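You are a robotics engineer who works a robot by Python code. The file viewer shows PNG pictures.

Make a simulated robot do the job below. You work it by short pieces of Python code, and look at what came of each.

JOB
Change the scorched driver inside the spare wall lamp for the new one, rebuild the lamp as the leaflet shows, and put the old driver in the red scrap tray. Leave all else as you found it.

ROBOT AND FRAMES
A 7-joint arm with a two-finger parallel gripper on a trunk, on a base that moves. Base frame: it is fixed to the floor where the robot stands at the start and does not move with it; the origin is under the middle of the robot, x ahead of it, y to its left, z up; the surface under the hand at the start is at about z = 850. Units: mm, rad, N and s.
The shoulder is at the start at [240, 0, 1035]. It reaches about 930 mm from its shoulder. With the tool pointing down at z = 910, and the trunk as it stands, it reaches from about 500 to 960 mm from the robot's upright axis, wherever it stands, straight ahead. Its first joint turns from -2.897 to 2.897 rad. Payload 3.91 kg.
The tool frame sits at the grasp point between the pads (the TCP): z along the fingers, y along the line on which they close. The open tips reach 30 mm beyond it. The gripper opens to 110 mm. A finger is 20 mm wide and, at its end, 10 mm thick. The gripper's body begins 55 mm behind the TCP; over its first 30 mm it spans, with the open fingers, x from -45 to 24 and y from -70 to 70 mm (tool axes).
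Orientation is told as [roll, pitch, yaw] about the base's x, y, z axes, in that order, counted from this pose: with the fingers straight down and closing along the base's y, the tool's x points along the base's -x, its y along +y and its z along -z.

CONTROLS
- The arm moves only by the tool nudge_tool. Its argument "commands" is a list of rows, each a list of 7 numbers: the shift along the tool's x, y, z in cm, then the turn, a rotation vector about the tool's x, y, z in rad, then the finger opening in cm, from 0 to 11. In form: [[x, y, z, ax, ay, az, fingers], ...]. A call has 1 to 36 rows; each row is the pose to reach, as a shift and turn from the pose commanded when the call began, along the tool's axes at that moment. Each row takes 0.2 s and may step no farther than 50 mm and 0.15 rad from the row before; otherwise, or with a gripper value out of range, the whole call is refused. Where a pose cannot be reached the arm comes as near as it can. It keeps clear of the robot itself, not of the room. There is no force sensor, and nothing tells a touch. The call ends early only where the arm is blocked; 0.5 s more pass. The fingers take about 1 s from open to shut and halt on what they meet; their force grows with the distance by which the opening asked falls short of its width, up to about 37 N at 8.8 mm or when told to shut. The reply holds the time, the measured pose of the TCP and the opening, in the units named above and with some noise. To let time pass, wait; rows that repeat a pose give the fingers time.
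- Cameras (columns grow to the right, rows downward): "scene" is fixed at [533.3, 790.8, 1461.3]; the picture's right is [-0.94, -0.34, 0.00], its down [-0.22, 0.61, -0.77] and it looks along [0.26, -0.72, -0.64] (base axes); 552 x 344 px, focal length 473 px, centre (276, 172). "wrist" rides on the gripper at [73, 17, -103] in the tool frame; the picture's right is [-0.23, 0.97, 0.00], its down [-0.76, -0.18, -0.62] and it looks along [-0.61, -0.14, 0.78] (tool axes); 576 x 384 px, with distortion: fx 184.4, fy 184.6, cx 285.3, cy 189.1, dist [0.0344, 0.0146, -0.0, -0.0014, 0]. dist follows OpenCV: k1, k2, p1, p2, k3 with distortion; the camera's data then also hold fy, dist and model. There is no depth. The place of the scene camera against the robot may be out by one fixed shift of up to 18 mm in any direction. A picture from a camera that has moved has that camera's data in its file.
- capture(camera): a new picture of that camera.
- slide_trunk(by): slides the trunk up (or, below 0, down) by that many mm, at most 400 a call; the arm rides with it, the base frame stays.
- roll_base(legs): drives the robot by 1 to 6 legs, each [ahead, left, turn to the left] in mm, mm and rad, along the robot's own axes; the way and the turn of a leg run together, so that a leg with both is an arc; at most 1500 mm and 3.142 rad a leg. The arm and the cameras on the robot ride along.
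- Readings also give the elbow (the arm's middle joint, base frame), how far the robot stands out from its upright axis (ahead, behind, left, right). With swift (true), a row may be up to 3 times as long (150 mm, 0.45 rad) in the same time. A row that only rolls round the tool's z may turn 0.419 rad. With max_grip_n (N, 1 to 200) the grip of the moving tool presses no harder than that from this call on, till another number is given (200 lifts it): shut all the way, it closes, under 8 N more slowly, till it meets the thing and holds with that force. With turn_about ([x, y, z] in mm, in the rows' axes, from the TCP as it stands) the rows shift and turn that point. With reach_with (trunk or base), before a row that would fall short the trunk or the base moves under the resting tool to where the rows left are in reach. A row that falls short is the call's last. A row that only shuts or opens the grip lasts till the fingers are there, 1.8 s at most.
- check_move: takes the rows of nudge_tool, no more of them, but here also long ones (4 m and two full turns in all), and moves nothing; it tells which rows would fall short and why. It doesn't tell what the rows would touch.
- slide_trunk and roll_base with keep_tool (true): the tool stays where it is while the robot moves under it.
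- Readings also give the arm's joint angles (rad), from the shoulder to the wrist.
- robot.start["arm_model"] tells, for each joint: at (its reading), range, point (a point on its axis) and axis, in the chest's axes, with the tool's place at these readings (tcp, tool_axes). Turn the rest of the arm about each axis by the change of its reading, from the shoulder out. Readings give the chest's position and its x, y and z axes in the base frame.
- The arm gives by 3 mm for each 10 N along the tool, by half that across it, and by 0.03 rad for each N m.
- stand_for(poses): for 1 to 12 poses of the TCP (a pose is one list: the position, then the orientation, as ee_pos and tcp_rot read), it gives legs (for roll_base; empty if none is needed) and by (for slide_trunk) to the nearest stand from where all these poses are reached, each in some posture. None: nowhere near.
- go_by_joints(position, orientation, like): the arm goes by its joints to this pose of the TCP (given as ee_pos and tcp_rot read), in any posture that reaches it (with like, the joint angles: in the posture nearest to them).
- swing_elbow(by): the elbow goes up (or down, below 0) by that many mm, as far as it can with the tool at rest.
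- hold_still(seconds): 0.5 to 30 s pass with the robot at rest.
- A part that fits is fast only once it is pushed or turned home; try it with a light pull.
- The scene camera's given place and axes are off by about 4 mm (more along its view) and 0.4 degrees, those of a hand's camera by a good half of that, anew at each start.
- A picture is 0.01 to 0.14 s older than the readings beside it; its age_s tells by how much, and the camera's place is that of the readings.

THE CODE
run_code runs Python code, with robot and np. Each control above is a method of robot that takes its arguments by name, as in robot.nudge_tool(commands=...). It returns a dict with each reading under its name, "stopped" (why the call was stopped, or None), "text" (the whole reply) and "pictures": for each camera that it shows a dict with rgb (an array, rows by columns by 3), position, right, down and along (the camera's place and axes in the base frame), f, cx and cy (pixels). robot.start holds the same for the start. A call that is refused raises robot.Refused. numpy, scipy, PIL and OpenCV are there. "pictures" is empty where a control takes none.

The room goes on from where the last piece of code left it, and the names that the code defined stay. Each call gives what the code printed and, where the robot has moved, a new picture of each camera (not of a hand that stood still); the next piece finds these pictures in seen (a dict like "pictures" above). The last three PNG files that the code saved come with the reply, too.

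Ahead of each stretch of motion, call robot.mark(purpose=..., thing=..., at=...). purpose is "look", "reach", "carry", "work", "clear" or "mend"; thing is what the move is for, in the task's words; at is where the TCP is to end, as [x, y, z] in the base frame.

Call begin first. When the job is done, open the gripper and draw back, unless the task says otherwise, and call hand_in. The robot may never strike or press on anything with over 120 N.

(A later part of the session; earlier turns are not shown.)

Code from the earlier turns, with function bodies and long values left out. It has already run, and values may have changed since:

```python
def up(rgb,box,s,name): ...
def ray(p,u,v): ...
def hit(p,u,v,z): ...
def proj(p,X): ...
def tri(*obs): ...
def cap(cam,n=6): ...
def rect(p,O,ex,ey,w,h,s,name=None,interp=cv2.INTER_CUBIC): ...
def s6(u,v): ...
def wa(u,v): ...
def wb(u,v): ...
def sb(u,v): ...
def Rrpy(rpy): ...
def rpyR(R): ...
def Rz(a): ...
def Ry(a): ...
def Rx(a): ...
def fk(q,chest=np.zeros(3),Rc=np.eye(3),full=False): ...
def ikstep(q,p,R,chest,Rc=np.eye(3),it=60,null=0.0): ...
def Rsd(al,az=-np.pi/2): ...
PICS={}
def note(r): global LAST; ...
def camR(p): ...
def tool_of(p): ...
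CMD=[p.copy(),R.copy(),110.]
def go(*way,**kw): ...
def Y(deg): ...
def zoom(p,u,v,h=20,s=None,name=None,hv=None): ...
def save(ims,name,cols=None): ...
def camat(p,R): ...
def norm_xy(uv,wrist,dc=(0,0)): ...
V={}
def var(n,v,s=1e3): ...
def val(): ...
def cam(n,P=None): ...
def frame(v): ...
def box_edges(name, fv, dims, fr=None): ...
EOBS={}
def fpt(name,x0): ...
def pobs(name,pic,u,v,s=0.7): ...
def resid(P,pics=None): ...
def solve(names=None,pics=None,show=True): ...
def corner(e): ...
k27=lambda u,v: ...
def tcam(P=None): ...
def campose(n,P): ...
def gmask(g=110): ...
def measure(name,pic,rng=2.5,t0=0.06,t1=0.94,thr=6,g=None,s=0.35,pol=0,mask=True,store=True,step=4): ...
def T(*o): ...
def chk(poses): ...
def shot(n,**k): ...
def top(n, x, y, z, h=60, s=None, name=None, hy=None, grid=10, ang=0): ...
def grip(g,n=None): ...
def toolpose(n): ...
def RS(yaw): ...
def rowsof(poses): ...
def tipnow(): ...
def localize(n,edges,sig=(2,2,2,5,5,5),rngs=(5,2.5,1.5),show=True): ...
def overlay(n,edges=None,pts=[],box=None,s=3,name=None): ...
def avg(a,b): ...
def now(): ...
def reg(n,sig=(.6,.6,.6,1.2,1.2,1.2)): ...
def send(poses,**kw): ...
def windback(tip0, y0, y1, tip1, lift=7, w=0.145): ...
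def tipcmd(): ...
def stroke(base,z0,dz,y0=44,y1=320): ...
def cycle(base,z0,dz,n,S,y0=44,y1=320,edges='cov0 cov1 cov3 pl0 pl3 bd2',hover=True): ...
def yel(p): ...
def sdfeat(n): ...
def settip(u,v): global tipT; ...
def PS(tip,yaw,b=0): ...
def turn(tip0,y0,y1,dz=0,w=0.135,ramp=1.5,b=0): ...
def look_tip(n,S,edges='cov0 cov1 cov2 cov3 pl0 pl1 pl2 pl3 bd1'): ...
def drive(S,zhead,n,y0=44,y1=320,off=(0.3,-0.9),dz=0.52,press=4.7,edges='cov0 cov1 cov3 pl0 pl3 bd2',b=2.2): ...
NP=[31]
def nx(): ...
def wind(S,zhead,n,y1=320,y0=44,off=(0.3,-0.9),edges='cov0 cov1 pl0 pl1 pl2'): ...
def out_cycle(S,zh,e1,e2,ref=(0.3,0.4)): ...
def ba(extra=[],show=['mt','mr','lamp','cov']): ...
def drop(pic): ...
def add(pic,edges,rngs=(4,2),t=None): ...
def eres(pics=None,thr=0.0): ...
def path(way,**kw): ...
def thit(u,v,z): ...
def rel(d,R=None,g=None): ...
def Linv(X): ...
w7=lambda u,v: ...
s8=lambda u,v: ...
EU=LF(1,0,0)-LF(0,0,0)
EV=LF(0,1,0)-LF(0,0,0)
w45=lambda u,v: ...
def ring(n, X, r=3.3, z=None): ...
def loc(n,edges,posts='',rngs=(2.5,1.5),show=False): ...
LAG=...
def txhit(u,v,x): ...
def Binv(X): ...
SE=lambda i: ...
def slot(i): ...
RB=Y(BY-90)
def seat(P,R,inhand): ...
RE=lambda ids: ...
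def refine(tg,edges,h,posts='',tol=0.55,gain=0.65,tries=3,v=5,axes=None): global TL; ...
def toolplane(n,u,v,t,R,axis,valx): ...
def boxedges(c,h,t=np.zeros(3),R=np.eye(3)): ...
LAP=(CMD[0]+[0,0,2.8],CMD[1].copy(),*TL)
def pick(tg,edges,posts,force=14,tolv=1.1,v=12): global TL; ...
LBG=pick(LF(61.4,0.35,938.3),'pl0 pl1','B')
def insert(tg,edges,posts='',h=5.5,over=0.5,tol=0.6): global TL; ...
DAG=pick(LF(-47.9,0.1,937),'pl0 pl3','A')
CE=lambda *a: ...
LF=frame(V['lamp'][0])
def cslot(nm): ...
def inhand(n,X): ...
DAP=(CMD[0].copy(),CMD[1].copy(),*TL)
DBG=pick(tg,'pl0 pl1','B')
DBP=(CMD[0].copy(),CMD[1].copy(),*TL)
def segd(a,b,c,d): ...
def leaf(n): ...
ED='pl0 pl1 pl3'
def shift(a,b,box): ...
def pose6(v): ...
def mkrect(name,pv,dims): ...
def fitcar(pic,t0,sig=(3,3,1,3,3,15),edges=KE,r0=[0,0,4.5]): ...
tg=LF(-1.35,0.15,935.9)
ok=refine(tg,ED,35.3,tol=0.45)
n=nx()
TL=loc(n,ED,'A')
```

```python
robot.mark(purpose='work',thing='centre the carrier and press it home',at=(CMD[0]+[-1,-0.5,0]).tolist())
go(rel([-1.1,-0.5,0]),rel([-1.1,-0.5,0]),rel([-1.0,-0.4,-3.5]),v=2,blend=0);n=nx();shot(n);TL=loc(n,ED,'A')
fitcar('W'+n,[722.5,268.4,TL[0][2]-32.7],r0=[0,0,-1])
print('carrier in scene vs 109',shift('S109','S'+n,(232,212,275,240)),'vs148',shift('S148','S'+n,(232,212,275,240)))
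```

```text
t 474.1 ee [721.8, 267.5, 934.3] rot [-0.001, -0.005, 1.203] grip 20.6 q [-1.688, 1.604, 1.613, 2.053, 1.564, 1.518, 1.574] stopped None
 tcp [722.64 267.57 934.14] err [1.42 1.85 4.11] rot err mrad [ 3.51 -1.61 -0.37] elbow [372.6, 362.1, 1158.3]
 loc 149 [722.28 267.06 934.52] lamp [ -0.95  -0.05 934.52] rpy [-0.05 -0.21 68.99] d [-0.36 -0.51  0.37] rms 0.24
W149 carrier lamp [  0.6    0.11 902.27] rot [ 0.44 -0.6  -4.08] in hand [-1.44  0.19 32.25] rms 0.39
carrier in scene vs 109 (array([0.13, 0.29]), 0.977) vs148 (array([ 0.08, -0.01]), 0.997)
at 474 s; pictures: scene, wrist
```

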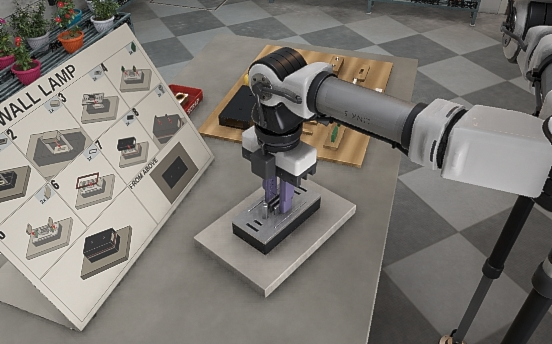

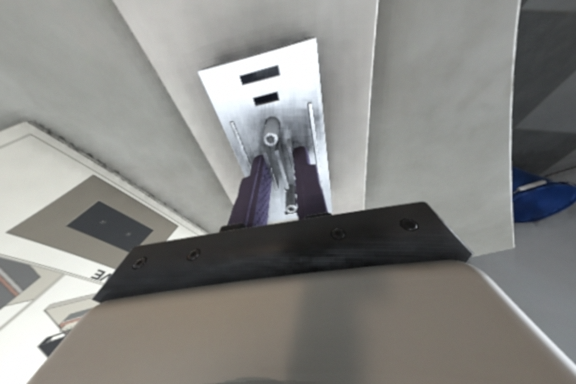

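```python
robot.mark(purpose='clear',thing='carrier',at=LF(0,0,961).tolist())
go((np.array([721.9,266.2,934.0]),None,None),v=6)
grip(31)
go(rel([0,0,27]),v=15)
n=nx();shot(n);nC=n;loc(n,ED,'AB');fitcar('W'+n,[722.5,268.4,901.5],r0=[0,0,-2])
tg=DAP[2].copy()
robot.mark(purpose='reach',thing='first LED board',at=tg.tolist())
go(rel([0,0,25]),(tg+[0,25,70],RB,43),(tg+[1.2,-0.9,22],RB,43),blend=[15,30])
n=nx();shot(n);TL=loc(n,'bd2 bd1');print(tg-TL[0])
print('carrier in scene vs 109',shift('S109','S'+n,(232,212,275,240)),shift('S109','S'+n,(292,175,322,205)))
save([zoom(PICS['S'+n],277,210,55,6),zoom(PICS['S109'],277,210,55,6)],'b.png')
```

```text
t 474.8 ee [721.8, 267.5, 934.3] rot [-0.003, -0.005, 1.203] grip 20.6 q [-1.688, 1.606, 1.611, 2.053, 1.562, 1.518, 1.574] stopped None
 tcp [722.64 267.59 934.15] err [0.74 1.39 0.15] rot err mrad [ 3.18 -2.69 -0.13] elbow [372.8, 360.3, 1158.9]
t 475.6 ee [722.2, 266.3, 933.7] rot [-0.001, -0.005, 1.203] grip 31.7 q [-1.688, 1.604, 1.614, 2.054, 1.566, 1.517, 1.573] stopped None
 tcp [722.69 266.83 933.52] err [ 0.79  0.63 -0.48] rot err mrad [ 4.02 -2.68 -0.24] elbow [372.8, 360.3, 1158.9]
t 476.9 ee [720.4, 266.3, 961.9] rot [-0.001, -0.005, 1.203] grip 31.7 q [-1.693, 1.637, 1.562, 2.056, 1.511, 1.546, 1.574] stopped None
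 tcp [721.02 266.28 961.33] err [-0.88  0.08  0.33] rot err mrad [ 3.69 -2.15 -0.73] elbow [371.1, 360.8, 1171.9]
 loc 150 [720.54 266.17 960.93] lamp [ -2.41   1.26 960.93] rpy [-0.05 -0.22 68.97] d [-0.48 -0.1  -0.4 ] rms 0.18
W150 carrier lamp [ -0.26  -0.01 902.52] rot [-3.99  0.67 -2.05] in hand [-1.93 -1.22 58.42] rms 0.5
t 479.7 ee [695.4, -60.6, 925.3] rot [-0.001, -0.005, 0.026] grip 43.6 q [-1.018, 1.595, 1.646, 2.419, 1.614, 1.499, 1.714] stopped None
 tcp [695.17 -60.66 925.46] err [-0.98 -0.1   0.91] rot err mrad [-0.94 -4.52  0.27] elbow [597.5, 291.8, 1156.1]
 loc 151 [695.31 -60.94 925.29] lamp [-316.87  -92.28  925.29] rpy [-0.07 -0.26  1.42] d [ 0.14 -0.28 -0.16] rms 0.11
[ -0.36   1.28 -22.75]
carrier in scene vs 109 (array([-0.12, -0.19]), 0.997) (array([-0.17, -0.19]), 0.989)
at 480 s; pictures: scene, wrist, b.png
```

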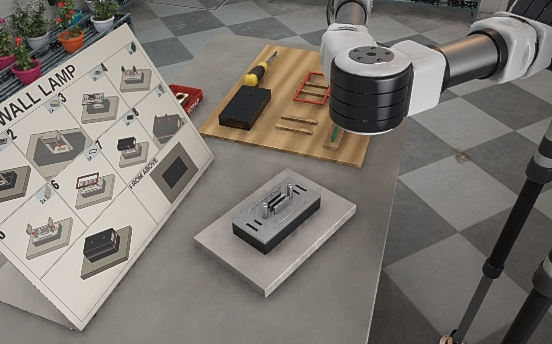

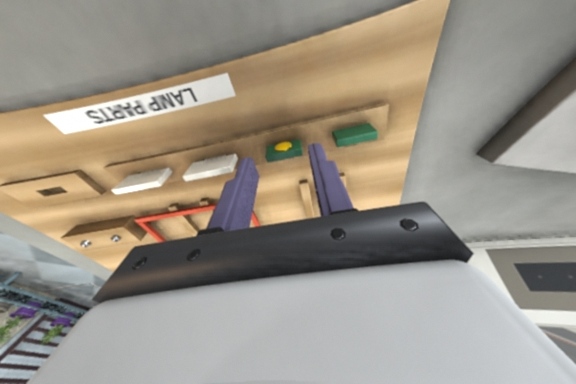

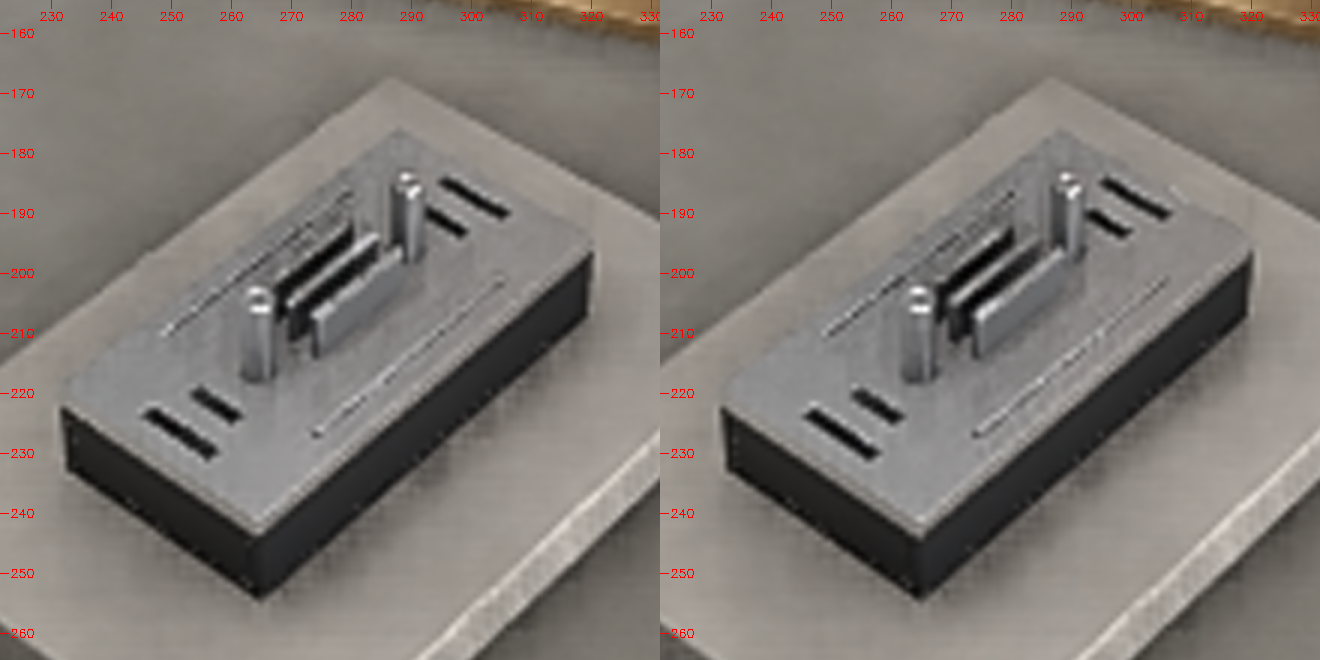

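```python
DAG2=pick(tg,'bd2 bd1','',force=30)
n1=DAG2[-1];print(DAG[-1],DAG[2],Linv(DAG[2]))
BOX=(268,149,298,180)
print('in hand vs',DAG[-1],shift('W101','W'+n1,(270,152,294,177)))
tg=DAG[2]-0.45*EU-0.36*EV
robot.mark(purpose='carry',thing='first LED board into its slot in the carrier',at=tg.tolist())
go(rel([0,0,14]),rel([0,0,80]),(tg+[0,-18,45],DAG[1],0),(tg+[0.5,-0.8,9],DAG[1],0),blend=[0,35,15])
n=nx();shot(n);TL=loc(n,'pl0 pl3',posts='A');print(tg-TL[0])
save([overlay('W'+n,CE('LA','DA'),s=6,box=(225,105,345,205)),overlay('W'+DAG[-1],CE('LA','DA'),s=6,box=(225,105,345,205))],'a.png')
```

```text
t 481.0 ee [694.8, -58.6, 902.7] rot [-0.003, -0.005, 0.026] grip 43.6 q [-1.021, 1.573, 1.712, 2.416, 1.681, 1.471, 1.717] stopped None
 tcp [695.06 -58.86 902.71] err [-0.87  0.93  0.91] rot err mrad [-2.67 -5.08 -0.72] elbow [600.2, 289.8, 1145.6]
 loc 152 [694.93 -58.74 902.78] lamp [-314.96  -91.14  902.78] rpy [-0.16 -0.29  1.4 ] d [-0.13  0.12  0.08] rms 0.09
  left (tool) [ 0.01 -0.91  0.24]
t 482.2 ee [694.8, -58.6, 902.7] rot [-0.003, -0.005, 0.026] grip 30.7 q [-1.021, 1.573, 1.712, 2.416, 1.681, 1.471, 1.717] stopped None
 tcp [695.01 -58.87 902.71] err [-0.92  0.92  0.92] rot err mrad [-2.75 -5.11 -0.8 ] elbow [600.2, 289.8, 1145.6]
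 loc 153 [694.9  -58.75 902.79] lamp [-314.98  -91.11  902.79] rpy [-0.16 -0.29  1.4 ] d [-0.11  0.12  0.08] rms 0.09
95 [704.66 222.93 937.6 ] [-48.47   0.61 937.6 ]
in hand vs 95 (array([ 0.12, -0.33]), 0.998)
t 485.5 ee [705.7, 222.7, 947.1] rot [-0.003, 0.005, 1.202] grip 30.7 q [-1.691, 1.614, 1.587, 2.18, 1.539, 1.531, 1.452] stopped None
 tcp [706.12 222.91 947.12] err [0.79 1.33 0.53] rot err mrad [-5.16  0.39 -1.71] elbow [372.1, 360.0, 1165.0]
 loc 154 [706.03 222.74 947.1 ] lamp [-48.15  -0.75 947.1 ] rpy [-0.1   0.29 68.88] d [-0.09 -0.17 -0.02] rms 0.19
[-1.2  -0.36 -9.51]
at 485 s; pictures: scene, wrist, a.png
```

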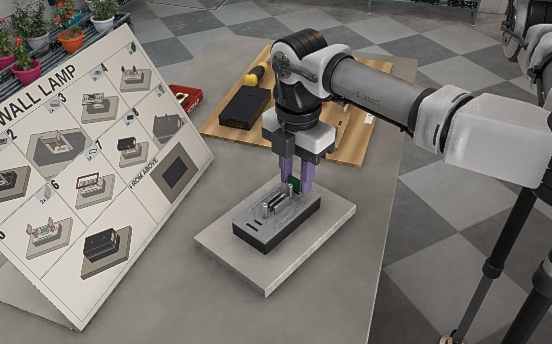

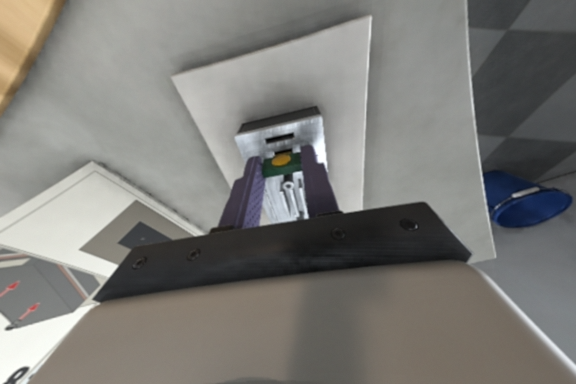

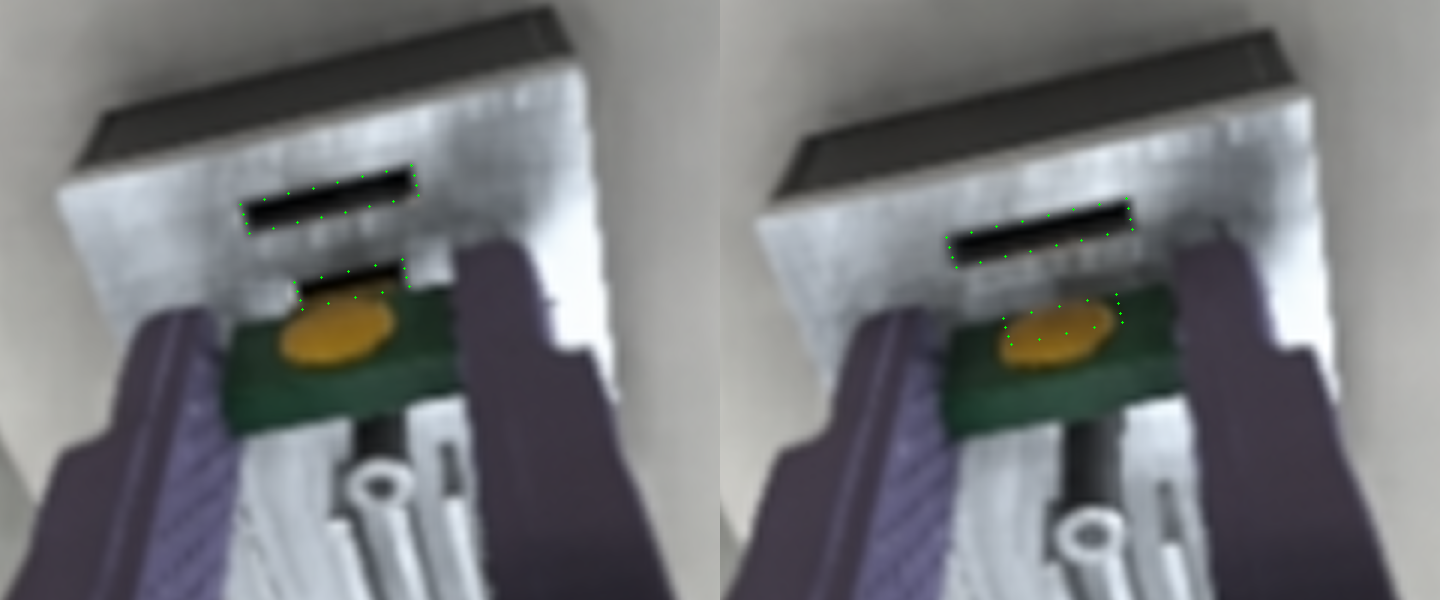

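```python
CAR0=V['car'][0].copy()
def caroff(n,edges):
    pic='W'+n;keep={k:EOBS.pop(k) for k in list(EOBS) if k[1]==pic and k[0] in edges}
    sv=[x.copy() for x in V['car']];V['car'][0]=CAR0.copy();V['car'][1]=CAR0.copy();V['car'][2]=np.array([3,3,0.001])
    for rg in(2.0,1.3):
        res=[measure(e,pic,rng=rg,step=2,t0=0.12,t1=0.88) for e in edges];solve(['car'],[pic],show=False)
    o=V['car'][0][:2]-CAR0[:2]
    for e in edges: EOBS.pop((e,pic),None)
    V['car']=sv;EOBS.update(keep)
    return np.r_[o,0]
def luv(d): return np.array([d@EU,d@EV,d[2]]).round(2)
for p in['94','95','96','154']:
    try: print(p,luv(caroff(p,CE('LA'))))
    except Exception as e: print(p,e)
for p in['96','110','111','112','150','149']: print(p,luv(caroff(p,CE('LA'))),luv(caroff(p,CE('DA'))))
print('in hand',shift('W95','W154',(270,152,294,177)),shift('W96','W154',(270,154,294,175)))
def taberr(n,nm,Xt,edges):
    t,R=toolpose('W'+n);o=caroff(n,edges);return cslot(nm)+o-(t+R@Xt)
XA=toolpose('W95')[1].T@(cslot('DA')+caroff('95',CE('LA'))-toolpose('W95')[0]);print(XA)
print(luv(taberr('154','DA',XA+[0.15,0,0.25],CE('LA'))))
```

```text
94 [ 0.15 -0.14  0.  ]
95 [0.03 0.16 0.  ]
96 [-0.01  0.03  0.  ]
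154 [ 0.01 -0.11  0.  ]
96 [-0.01  0.03  0.  ] [-0.01  0.04  0.  ]
110 [0.08 0.42 0.  ] [0.32 0.26 0.  ]
111 [-0.    0.53  0.  ] [0.34 0.42 0.  ]
112 [-0.13  0.42  0.  ] [0.23 0.31 0.  ]
150 [-0.34 -0.1   0.  ] [-0.07 -0.17  0.  ]
149 [0.44 0.21 0.  ] [0.7  0.11 0.  ]
in hand (array([0.78, 0.15]), 0.784) (array([-0.63,  0.08]), 0.728)
[-0.66 -0.13 36.05]
[-0.13  0.95 -9.45]
at 485 s; pictures: none, as the robot has not moved
```

```python
def fitin(nm,Xt,edges,ledges,posts,h=5.3,tol=0.6,press=6.5,gain=0.55,tries=2):
    global TL
    n=str(NP[0]-1);e=taberr(n,nm,Xt,edges);print('err',luv(e))
    for k in range(tries):
        if k>0 and np.linalg.norm(e[:2])<tol: break
        d=np.r_[e[:2]*gain,e[2]+h if abs(e[2]+h)>1 else 0]
        if d[2]<-3: go(rel([d[0],d[1],d[2]*0.4]),rel(d),v=4,blend=1)
        else: go(rel(d),v=3)
        n=nx();shot(n);TL=loc(n,ledges,posts);e=taberr(n,nm,Xt,edges);print('err',luv(e))
    if np.linalg.norm(e[:2])>tol+0.25: return False
    z0=CMD[0][2]+e[2]
    go(rel([e[0]*0.4,e[1]*0.4,e[2]-press]),v=2.5)
    n=nx();shot(n);TL=loc(n,ledges,posts);e=taberr(n,nm,Xt,edges);print('after push',luv(e),'neutral z',z0)
    return True
XA2=XA+[0.3,0,0.25]
ok=fitin('DA',XA2,CE('LA'),'pl0 pl3','A');print(ok)
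n=str(NP[0]-1)
save([overlay('W'+n,None,s=6,box=(225,105,345,205)),overlay('W95',None,s=6,box=(225,105,345,205))],'a.png')
save([zoom(PICS['S'+n],297,185,22,15),zoom(PICS['S95'],297,185,22,15)],'b.png')
```

```text
err [ 0.02  0.95 -9.45]
t 486.2 ee [706.0, 223.9, 941.8] rot [-0.001, 0.003, 1.202] grip 30.7 q [-1.691, 1.611, 1.597, 2.182, 1.55, 1.527, 1.452] stopped None
 tcp [706.51 223.21 942.21] err [ 1.66  1.44 -0.24] rot err mrad [-3.41  0.77 -2.8 ] elbow [370.7, 361.2, 1162.3]
 loc 155 [706.1  222.54 942.55] lamp [-48.32  -0.88 942.55] rpy [-0.04  0.22 68.83] d [-0.42 -0.68  0.34] rms 0.16
err [ 0.01  0.8  -4.9 ]
t 486.6 ee [705.6, 221.9, 942.7] rot [-0.003, 0.003, 1.202] grip 30.7 q [-1.693, 1.611, 1.597, 2.185, 1.55, 1.525, 1.45] stopped None
 tcp [705.63 221.85 942.95] err [ 1.19 -0.09  0.5 ] rot err mrad [-4.25 -0.63 -3.09] elbow [369.3, 359.9, 1164.1]
 loc 156 [705.07 222.14 942.71] lamp [-49.06  -0.06 942.71] rpy [-0.12  0.21 68.8 ] d [-0.56  0.29 -0.24] rms 0.16
err [ 0.76  0.05 -5.06]
t 488.2 ee [703.7, 222.5, 937.2] rot [-0.005, -0.001, 1.202] grip 30.7 q [-1.696, 1.604, 1.609, 2.185, 1.566, 1.517, 1.452] stopped None
 tcp [704.03 222.28 937.31] err [-0.5   0.05  6.42] rot err mrad [-2.09 -3.93 -2.87] elbow [369.1, 357.5, 1160.9]
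 loc 157 [704.31 222.84 937.68] lamp [-48.68   0.9  937.68] rpy [-0.27  0.03 68.83] d [0.28 0.56 0.37] rms 0.13
after push [ 0.21  0.21 -0.03] neutral z 937.3857164351202
True
at 488 s; pictures: scene, wrist, a.png, b.png
```

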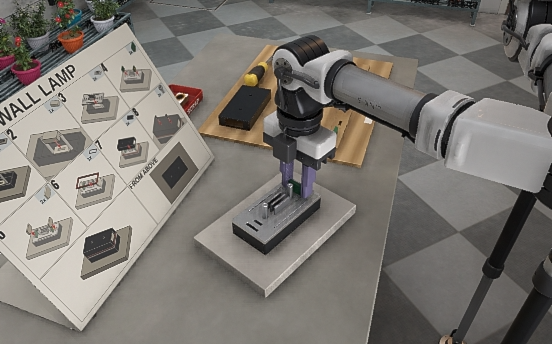

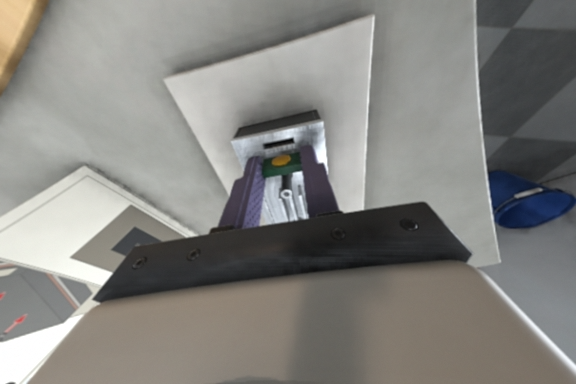

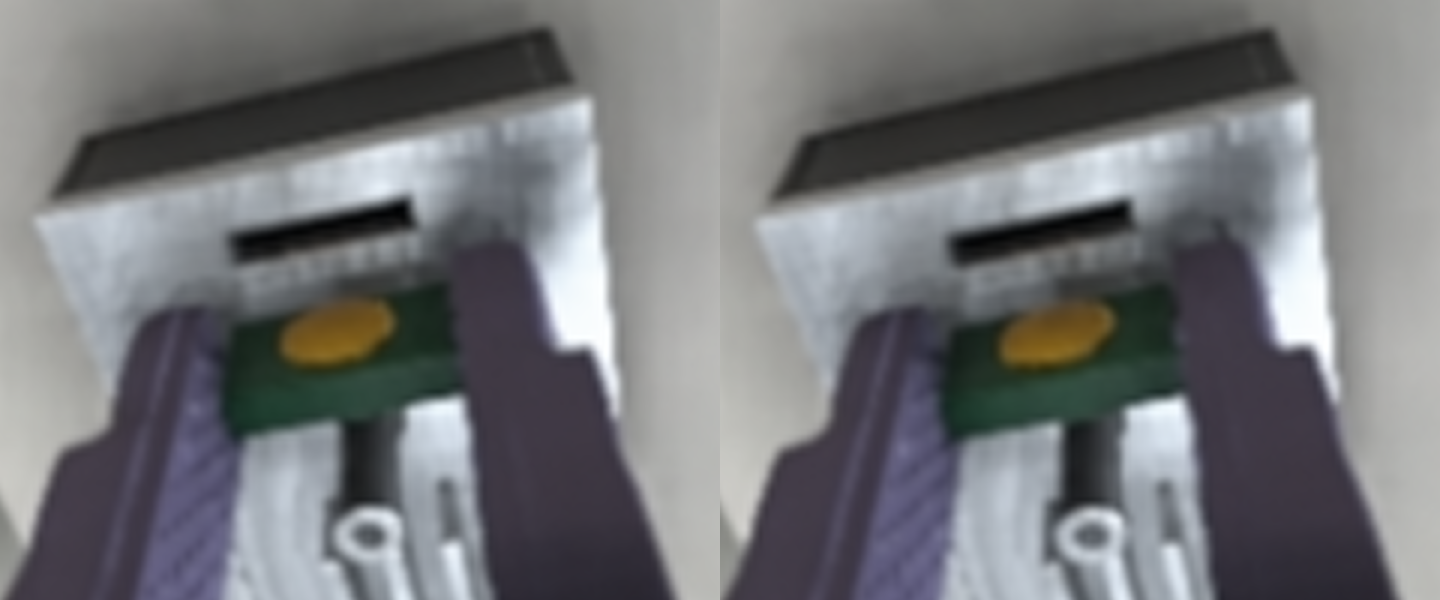

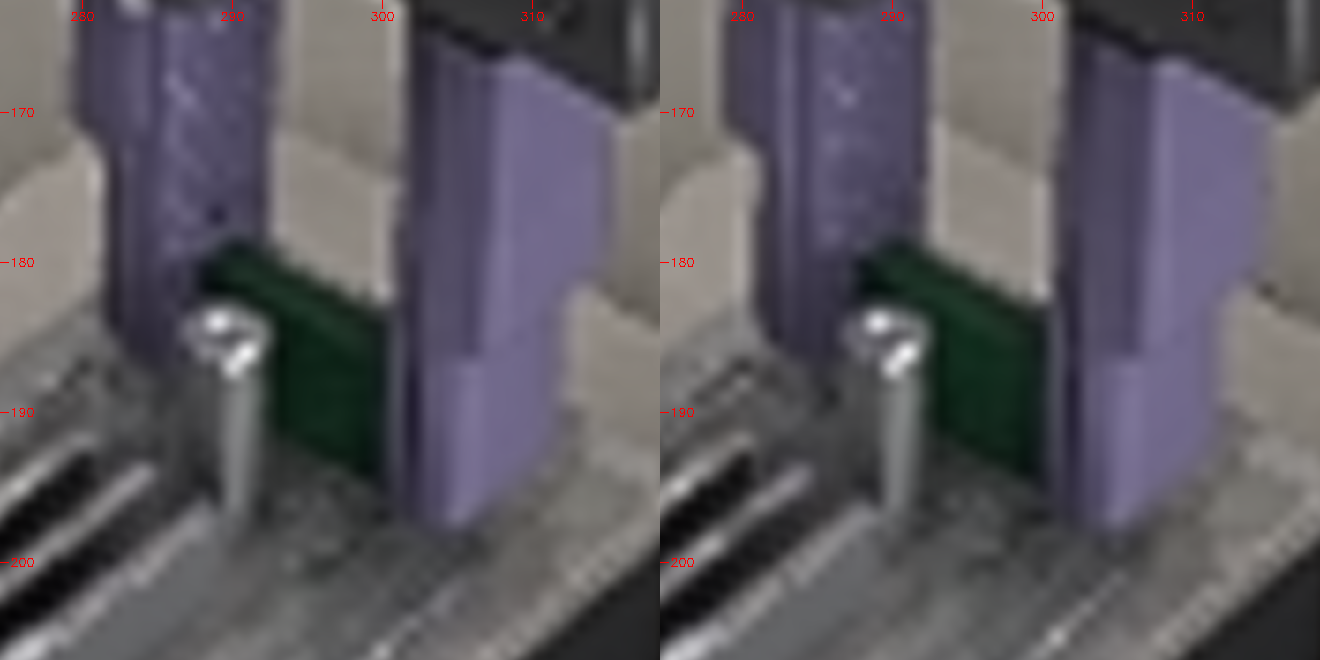

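```python
robot.mark(purpose='clear',thing='first LED board',at=(CMD[0]+[0,0,40]).tolist())
go(rel([0,0,6.2]),v=7);grip(43)
tg=DBP[2]+[0.3,0,0.5]
robot.mark(purpose='reach',thing='second LED board',at=tg.tolist())
go(rel([0,0,40]),(tg+[0,20,65],RB,43),(tg+[0.6,-0.6,22],RB,43),blend=[12,30])
n=nx();shot(n);TL=loc(n,'bd2 bd1');print(tg-TL[0])
DBG2=pick(tg,'bd2 bd1','',force=30);n1=DBG2[-1]
print('in hand vs 109',shift('W109','W'+n1,(270,150,294,177)),TL[0]-DBP[2])
save([overlay('W'+n1,None,s=6,box=(235,125,335,195)),overlay('W109',None,s=6,box=(235,125,335,195))],'a.png')
save([zoom(PICS['S'+n1],297,190,22,15),zoom(PICS['S93'],297,190,22,15)],'b.png')
```

```text
t 489.0 ee [703.8, 222.6, 937.3] rot [-0.004, 0.003, 1.2] grip 30.7 q [-1.696, 1.606, 1.607, 2.185, 1.56, 1.517, 1.454] stopped None
 tcp [704.5  222.44 937.56] err [-0.03  0.2   0.47] rot err mrad [-4.17 -0.91 -3.92] elbow [372.4, 360.8, 1163.2]
t 490.0 ee [704.0, 223.2, 937.2] rot [-0.002, 0.003, 1.2] grip 42.9 q [-1.696, 1.604, 1.611, 2.185, 1.562, 1.517, 1.452] stopped None
 tcp [704.42 222.98 937.03] err [-0.11  0.75 -0.05] rot err mrad [-3.34 -1.09 -4.03] elbow [370.9, 362.2, 1158.0]
t 492.8 ee [694.6, 1.6, 925.2] rot [-0.002, 0.001, 0.026] grip 42.9 q [-1.22, 1.59, 1.632, 2.435, 1.6, 1.513, 1.902] stopped None
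 tcp [694.88   1.15 924.91] err [0.52 1.46 0.95] rot err mrad [-2.26  1.3   0.07] elbow [535.5, 325.0, 1150.7]
 loc 158 [694.39   0.21 924.68] lamp [-260.1   -69.54  924.68] rpy [-0.14  0.08  1.42] d [-0.48 -0.94 -0.23] rms 0.14
[ -0.63   0.08 -22.72]
t 494.0 ee [695.2, -0.5, 901.5] rot [-0.002, 0.001, 0.026] grip 42.9 q [-1.218, 1.567, 1.702, 2.431, 1.67, 1.485, 1.901] stopped None
 tcp [695.06   0.63 901.26] err [1.08 0.94 0.02] rot err mrad [-2.16  1.28 -1.08] elbow [533.9, 326.2, 1140.3]
 loc 159 [694.23   0.69 901.26] lamp [-259.72  -69.21  901.26] rpy [-0.12  0.08  1.39] d [-0.83  0.06  0.  ] rms 0.1
  left (tool) [ 0.48 -0.39 -0.7 ]
t 495.2 ee [695.3, -0.5, 901.4] rot [-0.002, 0.001, 0.026] grip 30.7 q [-1.218, 1.567, 1.702, 2.431, 1.67, 1.485, 1.901] stopped None
 tcp [695.17   0.58 901.21] err [ 1.18  0.89 -0.03] rot err mrad [-2.16  1.25 -1.02] elbow [533.9, 326.2, 1140.3]
 loc 160 [694.35   0.63 901.21] lamp [-259.73  -69.34  901.21] rpy [-0.12  0.08  1.4 ] d [-0.82  0.05  0.  ] rms 0.09
in hand vs 109 (array([-0.57, -0.3 ]), 0.997) [ 0.88  0.34 -0.25]
at 495 s; pictures: scene, wrist, a.png, b.png
```

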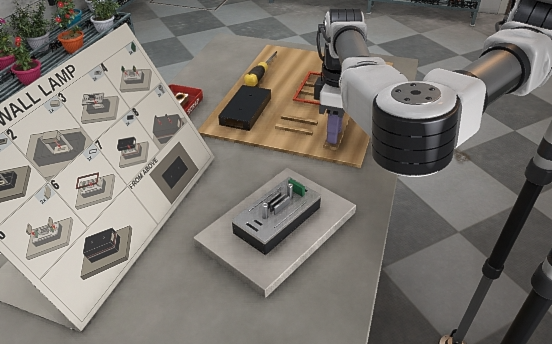

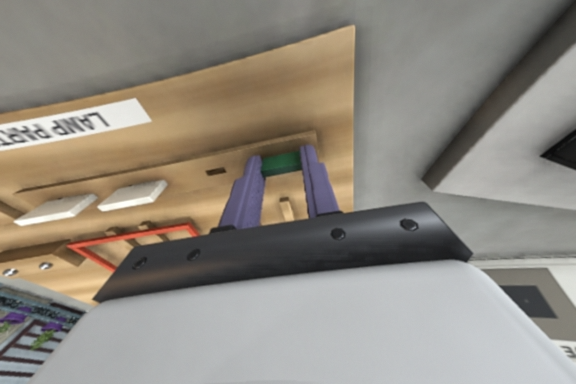

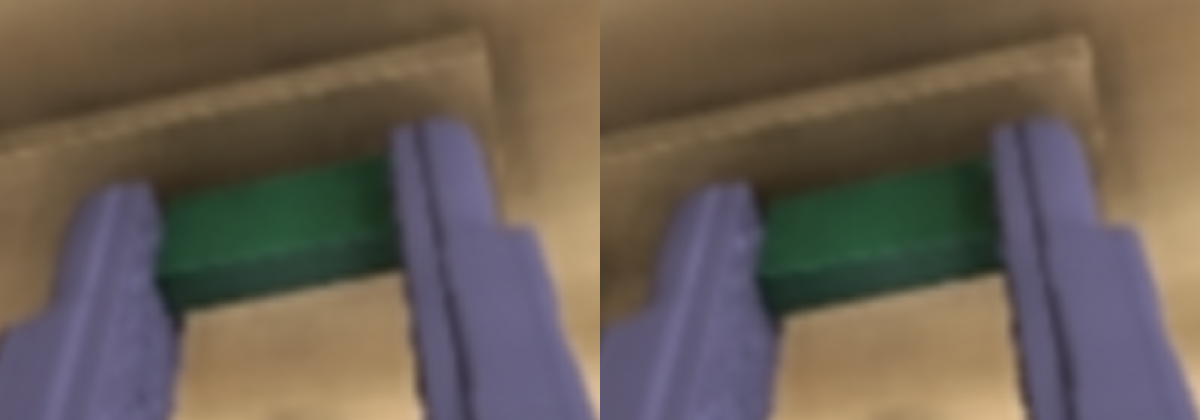

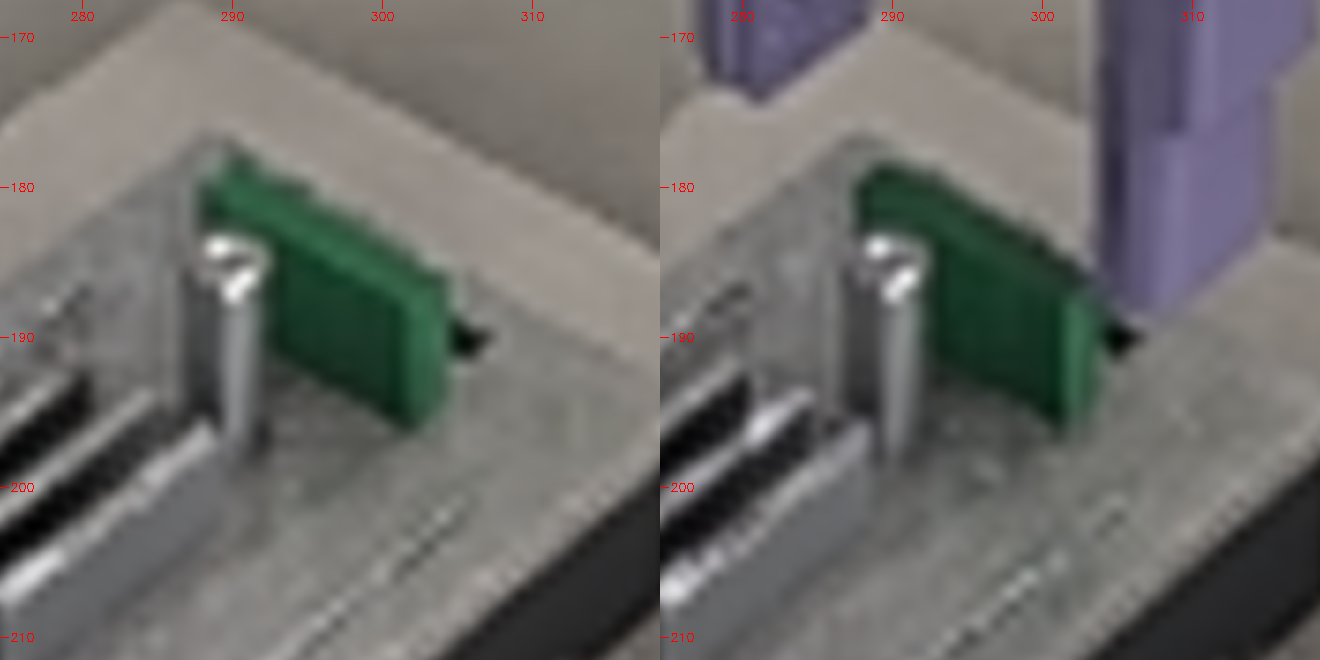

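```python
def sjac(X):
    c=cam('S160');p0=proj(c,np.array([X]))[0]
    return np.array([proj(c,np.array([X+d]))[0]-p0 for d in(EU,EV,np.array([0,0,1.]))]).T
J=sjac(LF(50,0,901.4));sh=shift('S109','S160',(232,212,275,240))[0];print(J,sh,np.linalg.solve(J[:,:2],sh))
tg=DBG[2]+0.3*EU-0.3*EV+[0,0,-0.25]
robot.mark(purpose='carry',thing='second LED board into its slot in the carrier',at=tg.tolist())
go(rel([0,0,14]),rel([0,0,85]),(tg+[0,-14,48],DAG[1],0),(tg+[0.2,-1.0,9],DAG[1],0),blend=[0,35,12])
n=nx();shot(n);TL=loc(n,'pl0 pl1',posts='B');print(tg-TL[0])
save([overlay('W'+n,CE('DB'),s=6,box=(225,105,345,205)),overlay('W104',CE('DB'),s=6,box=(225,105,345,205))],'a.png')
```

```text
[[-0.43  0.46 -0.02]
 [ 0.34  0.3  -0.44]] [-0.03 -0.13] [-0.18 -0.23]
t 498.3 ee [738.9, 313.1, 945.5] rot [0.004, 0.001, 1.207] grip 30.7 q [-1.663, 1.569, 1.593, 1.895, 1.58, 1.553, 1.703] stopped None
 tcp [740.32 313.14 945.32] err [ 0.38  0.99 -0.4 ] rot err mrad [1.53 3.56 2.22] elbow [381.5, 361.0, 1158.7]
 loc 161 [740.13 313.12 945.68] lamp [ 48.44  -0.23 945.68] rpy [ 0.2  -0.01 69.13] d [-0.2  -0.02  0.37] rms 0.15
[-0.38  0.04 -8.97]
at 498 s; pictures: scene, wrist, a.png
```

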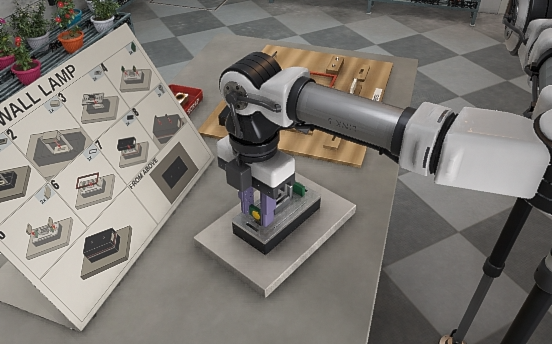

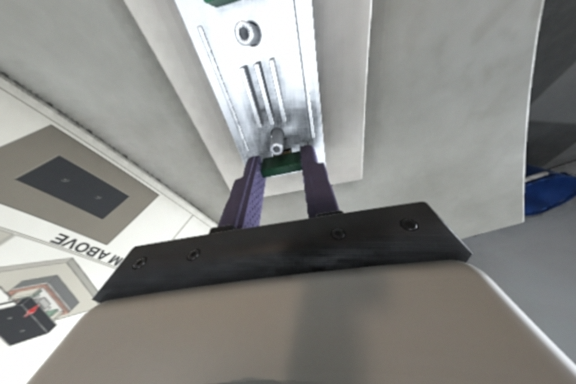

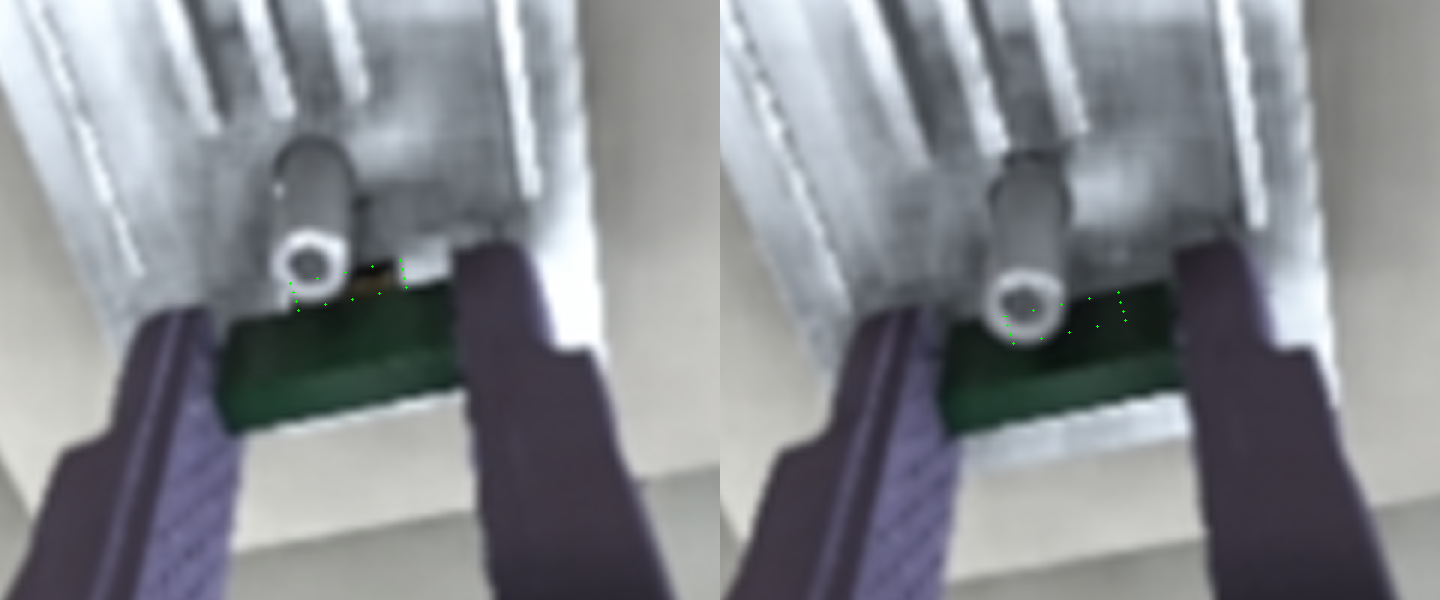

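```python
e=tg-TL[0];z0=CMD[0][2]+e[2]
robot.mark(purpose='work',thing='press the second LED board home',at=tg.tolist())
go(rel([-0.25,0,-3]),rel([-0.25,0,e[2]-6.3]),v=2.8,blend=0)
n=nx();shot(n);TL=loc(n,'pl0 pl1',posts='B');print(tg-TL[0],z0)
print('post vs 104',shift('W104','W'+n,(267,146,286,163)),'scene',shift('S104','S'+n,(248,205,270,230)))
save([overlay('W'+n,None,s=6,box=(225,105,345,205)),overlay('W104',None,s=6,box=(225,105,345,205))],'a.png')
save([zoom(PICS['S'+n],258,215,22,15),zoom(PICS['S104'],258,215,22,15)],'b.png')
```

```text
t 500.2 ee [739.1, 313.9, 936.2] rot [-0.004, -0.001, 1.205] grip 30.7 q [-1.665, 1.557, 1.611, 1.895, 1.597, 1.536, 1.705] stopped None
 tcp [739.82 313.55 936.3 ] err [0.12 1.39 5.85] rot err mrad [-0.3  -3.39  1.12] elbow [379.4, 361.3, 1155.3]
 loc 162 [739.68 312.94 936.36] lamp [ 48.12   0.12 936.36] rpy [-0.21 -0.04 69.07] d [-0.14 -0.61  0.06] rms 0.14
[0.06 0.21 0.35] 936.752155287702
post vs 104 (array([0.44, 0.28]), 0.991) scene (array([-0.11, -0.4 ]), 0.989)
at 500 s; pictures: scene, wrist, a.png, b.png
```

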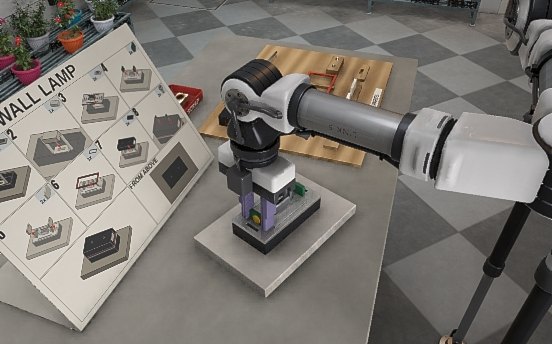

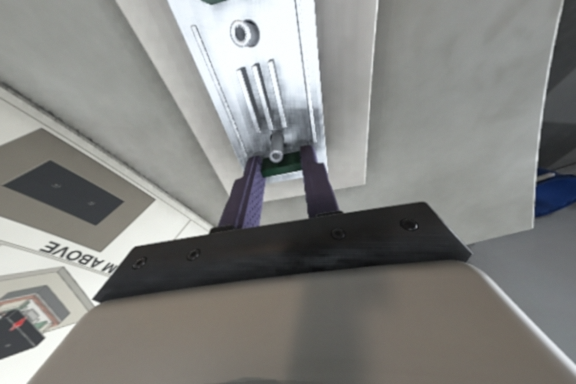

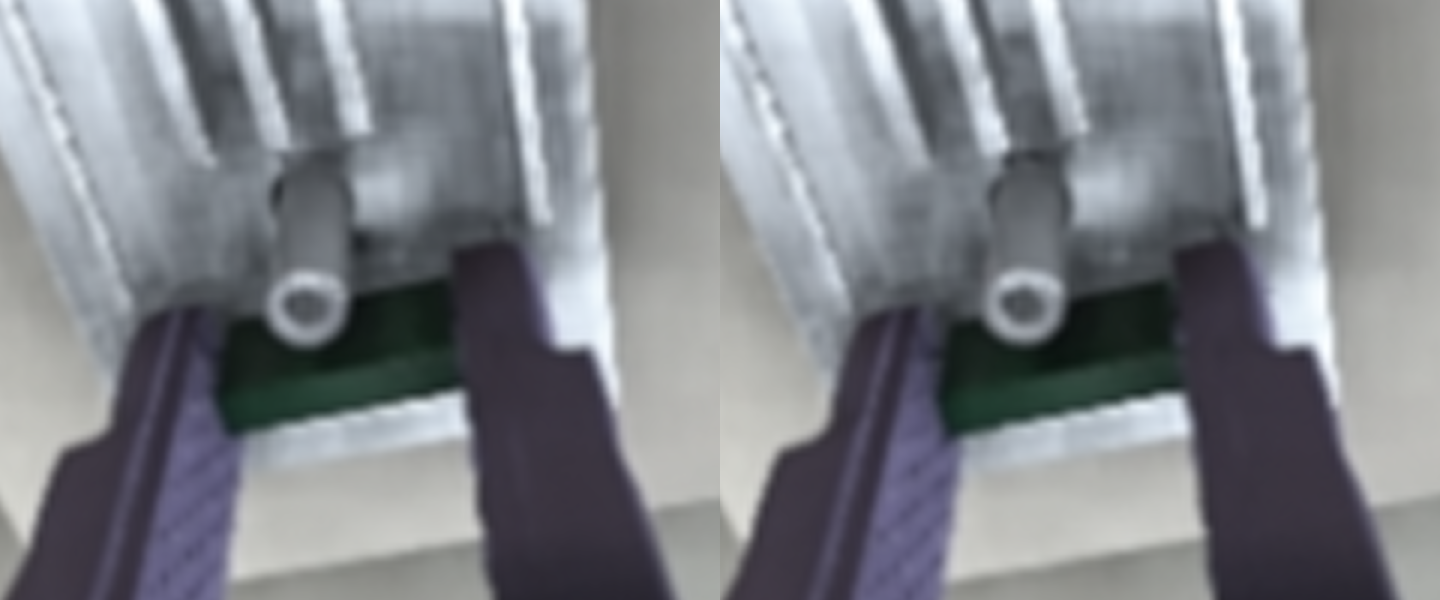

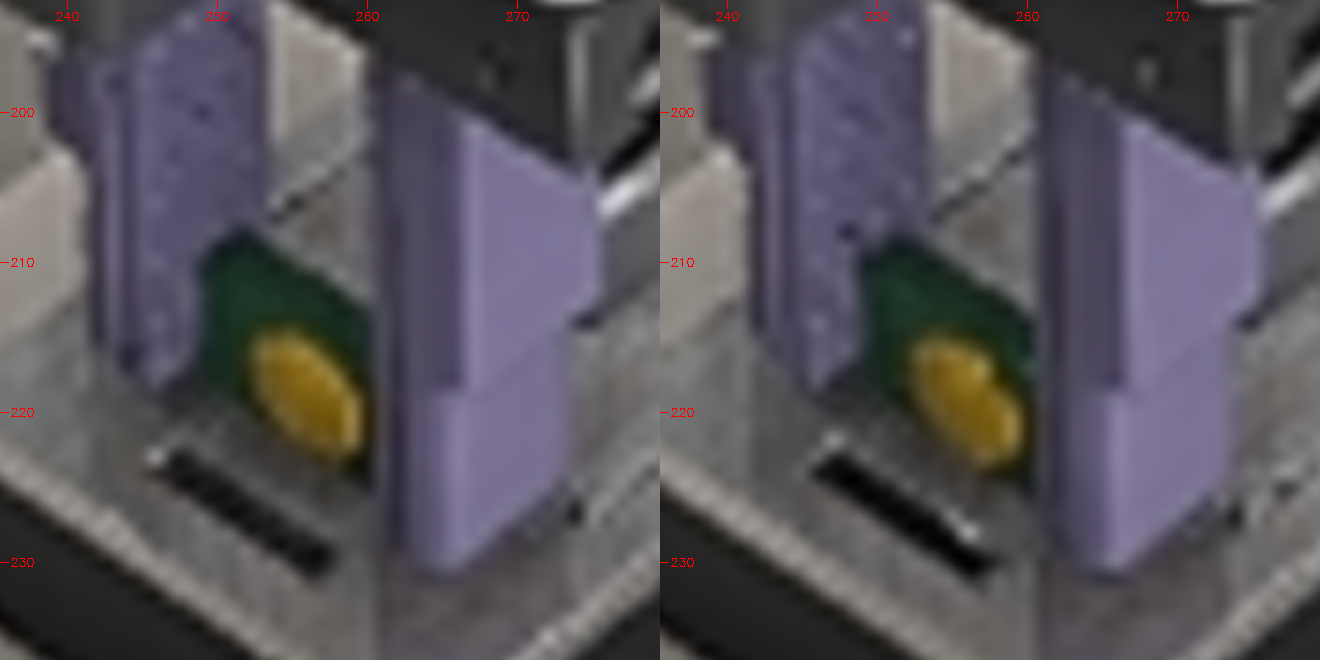

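```python
robot.mark(purpose='clear',thing='second LED board',at=(CMD[0]+[0,0,40]).tolist())
go(rel([0,0.3,6.0]),v=7);grip(43)
tg=LAP[2]+[0,0,0.2]
robot.mark(purpose='reach',thing='first lens',at=tg.tolist())
go(rel([0,0,48]),(tg+[0,30,75],RB,57),(tg+[0.6,-0.6,24],RB,57),blend=[12,30])
n=nx();shot(n);TL=loc(n,'bd2 bd3 '+' '.join(SE(2)+SE(1)));print(tg-TL[0])
print(len(LAG),LAG[2:],LBG[2:])
for p in range(74,93):
    if 'W%d'%p in PICS: print(p,toolpose('W%d'%p)[0],PICS['W%d'%p].get('g'))
sh=shift('S109','S'+n,(232,222,275,245))[0];print(sh,np.linalg.solve(J[:,:2],sh))
save([zoom(PICS['S'+n],277,210,55,6),zoom(PICS['S91'],277,210,55,6)],'b.png')
```

```text
t 501.1 ee [740.4, 313.7, 937.0] rot [-0.002, 0.001, 1.205] grip 30.7 q [-1.663, 1.559, 1.609, 1.894, 1.593, 1.538, 1.705] stopped None
 tcp [741.49 313.75 936.31] err [ 1.79  1.29 -0.15] rot err mrad [-0.62 -0.6   1.65] elbow [381.6, 361.6, 1152.1]
t 501.9 ee [740.5, 313.7, 937.1] rot [-0.002, 0.001, 1.205] grip 43.0 q [-1.663, 1.559, 1.609, 1.892, 1.593, 1.538, 1.705] stopped None
 tcp [741.58 313.79 936.4 ] err [ 1.88  1.33 -0.05] rot err mrad [-0.71 -0.55  1.62] elbow [381.6, 361.6, 1152.1]
t 505.5 ee [702.3, -200.1, 929.6] rot [0.001, 0.0, 0.026] grip 56.9 q [-0.56, 1.614, 1.632, 2.236, 1.574, 1.496, 1.44] stopped None
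 tcp [ 701.93 -199.62  928.83] err [1.34 0.94 0.88] rot err mrad [1.42 0.1  1.53] elbow [699.5, 160.4, 1160.8]
 loc 163 [ 701.27 -199.35  929.02] lamp [-443.98 -147.39  929.02] rpy [0.13 0.02 1.53] d [-0.65  0.27  0.19] rms 0.2
[ -1.29  -0.61 -25.07]
4 (array([701.09, 210.94, 938.31]), array([[-0.36, -0.93, -0.  ],
       [-0.93,  0.36, -0.  ],
       [ 0.  , -0.  , -1.  ]])) (array([745.01, 326.77, 938.11]), array([[-0.36, -0.93, -0.  ],
       [-0.93,  0.36, -0.  ],
       [ 0.  ,  0.  , -1.  ]]), '87')
74 [ 788.74 -185.    897.28] 86.4
75 [698.38 212.44 967.9 ] 59.6
76 [701.17 210.95 938.42] 59.6
77 [700.98 210.75 938.43] 45.4
78 [700.58 210.57 960.72] 45.4
79 [ 699.35 -198.78  918.81] 45.4
80 [ 700.3  -198.28  911.01] 45.4
81 [ 699.87 -199.58  909.62] 45.4
82 [ 700.07 -199.9   903.7 ] 45.4
83 [ 699.99 -199.96  903.75] 45.4
84 [ 701.65 -199.71  902.79] 56.3
85 [742.92 323.95 965.94] 58.3
86 [745.37 326.39 936.62] 58.3
87 [745.07 326.8  938.03] 45.4
88 [745.64 326.88 960.44] 45.4
89 [ 698.19 -129.02  913.12] 45.4
90 [ 699.35 -129.97  908.06] 45.4
91 [ 699.75 -129.59  904.29] 45.4
92 [ 700.51 -129.85  903.84] 56.4
[0.26 0.18] [0.02 0.58]
at 506 s; pictures: scene, wrist, b.png
```

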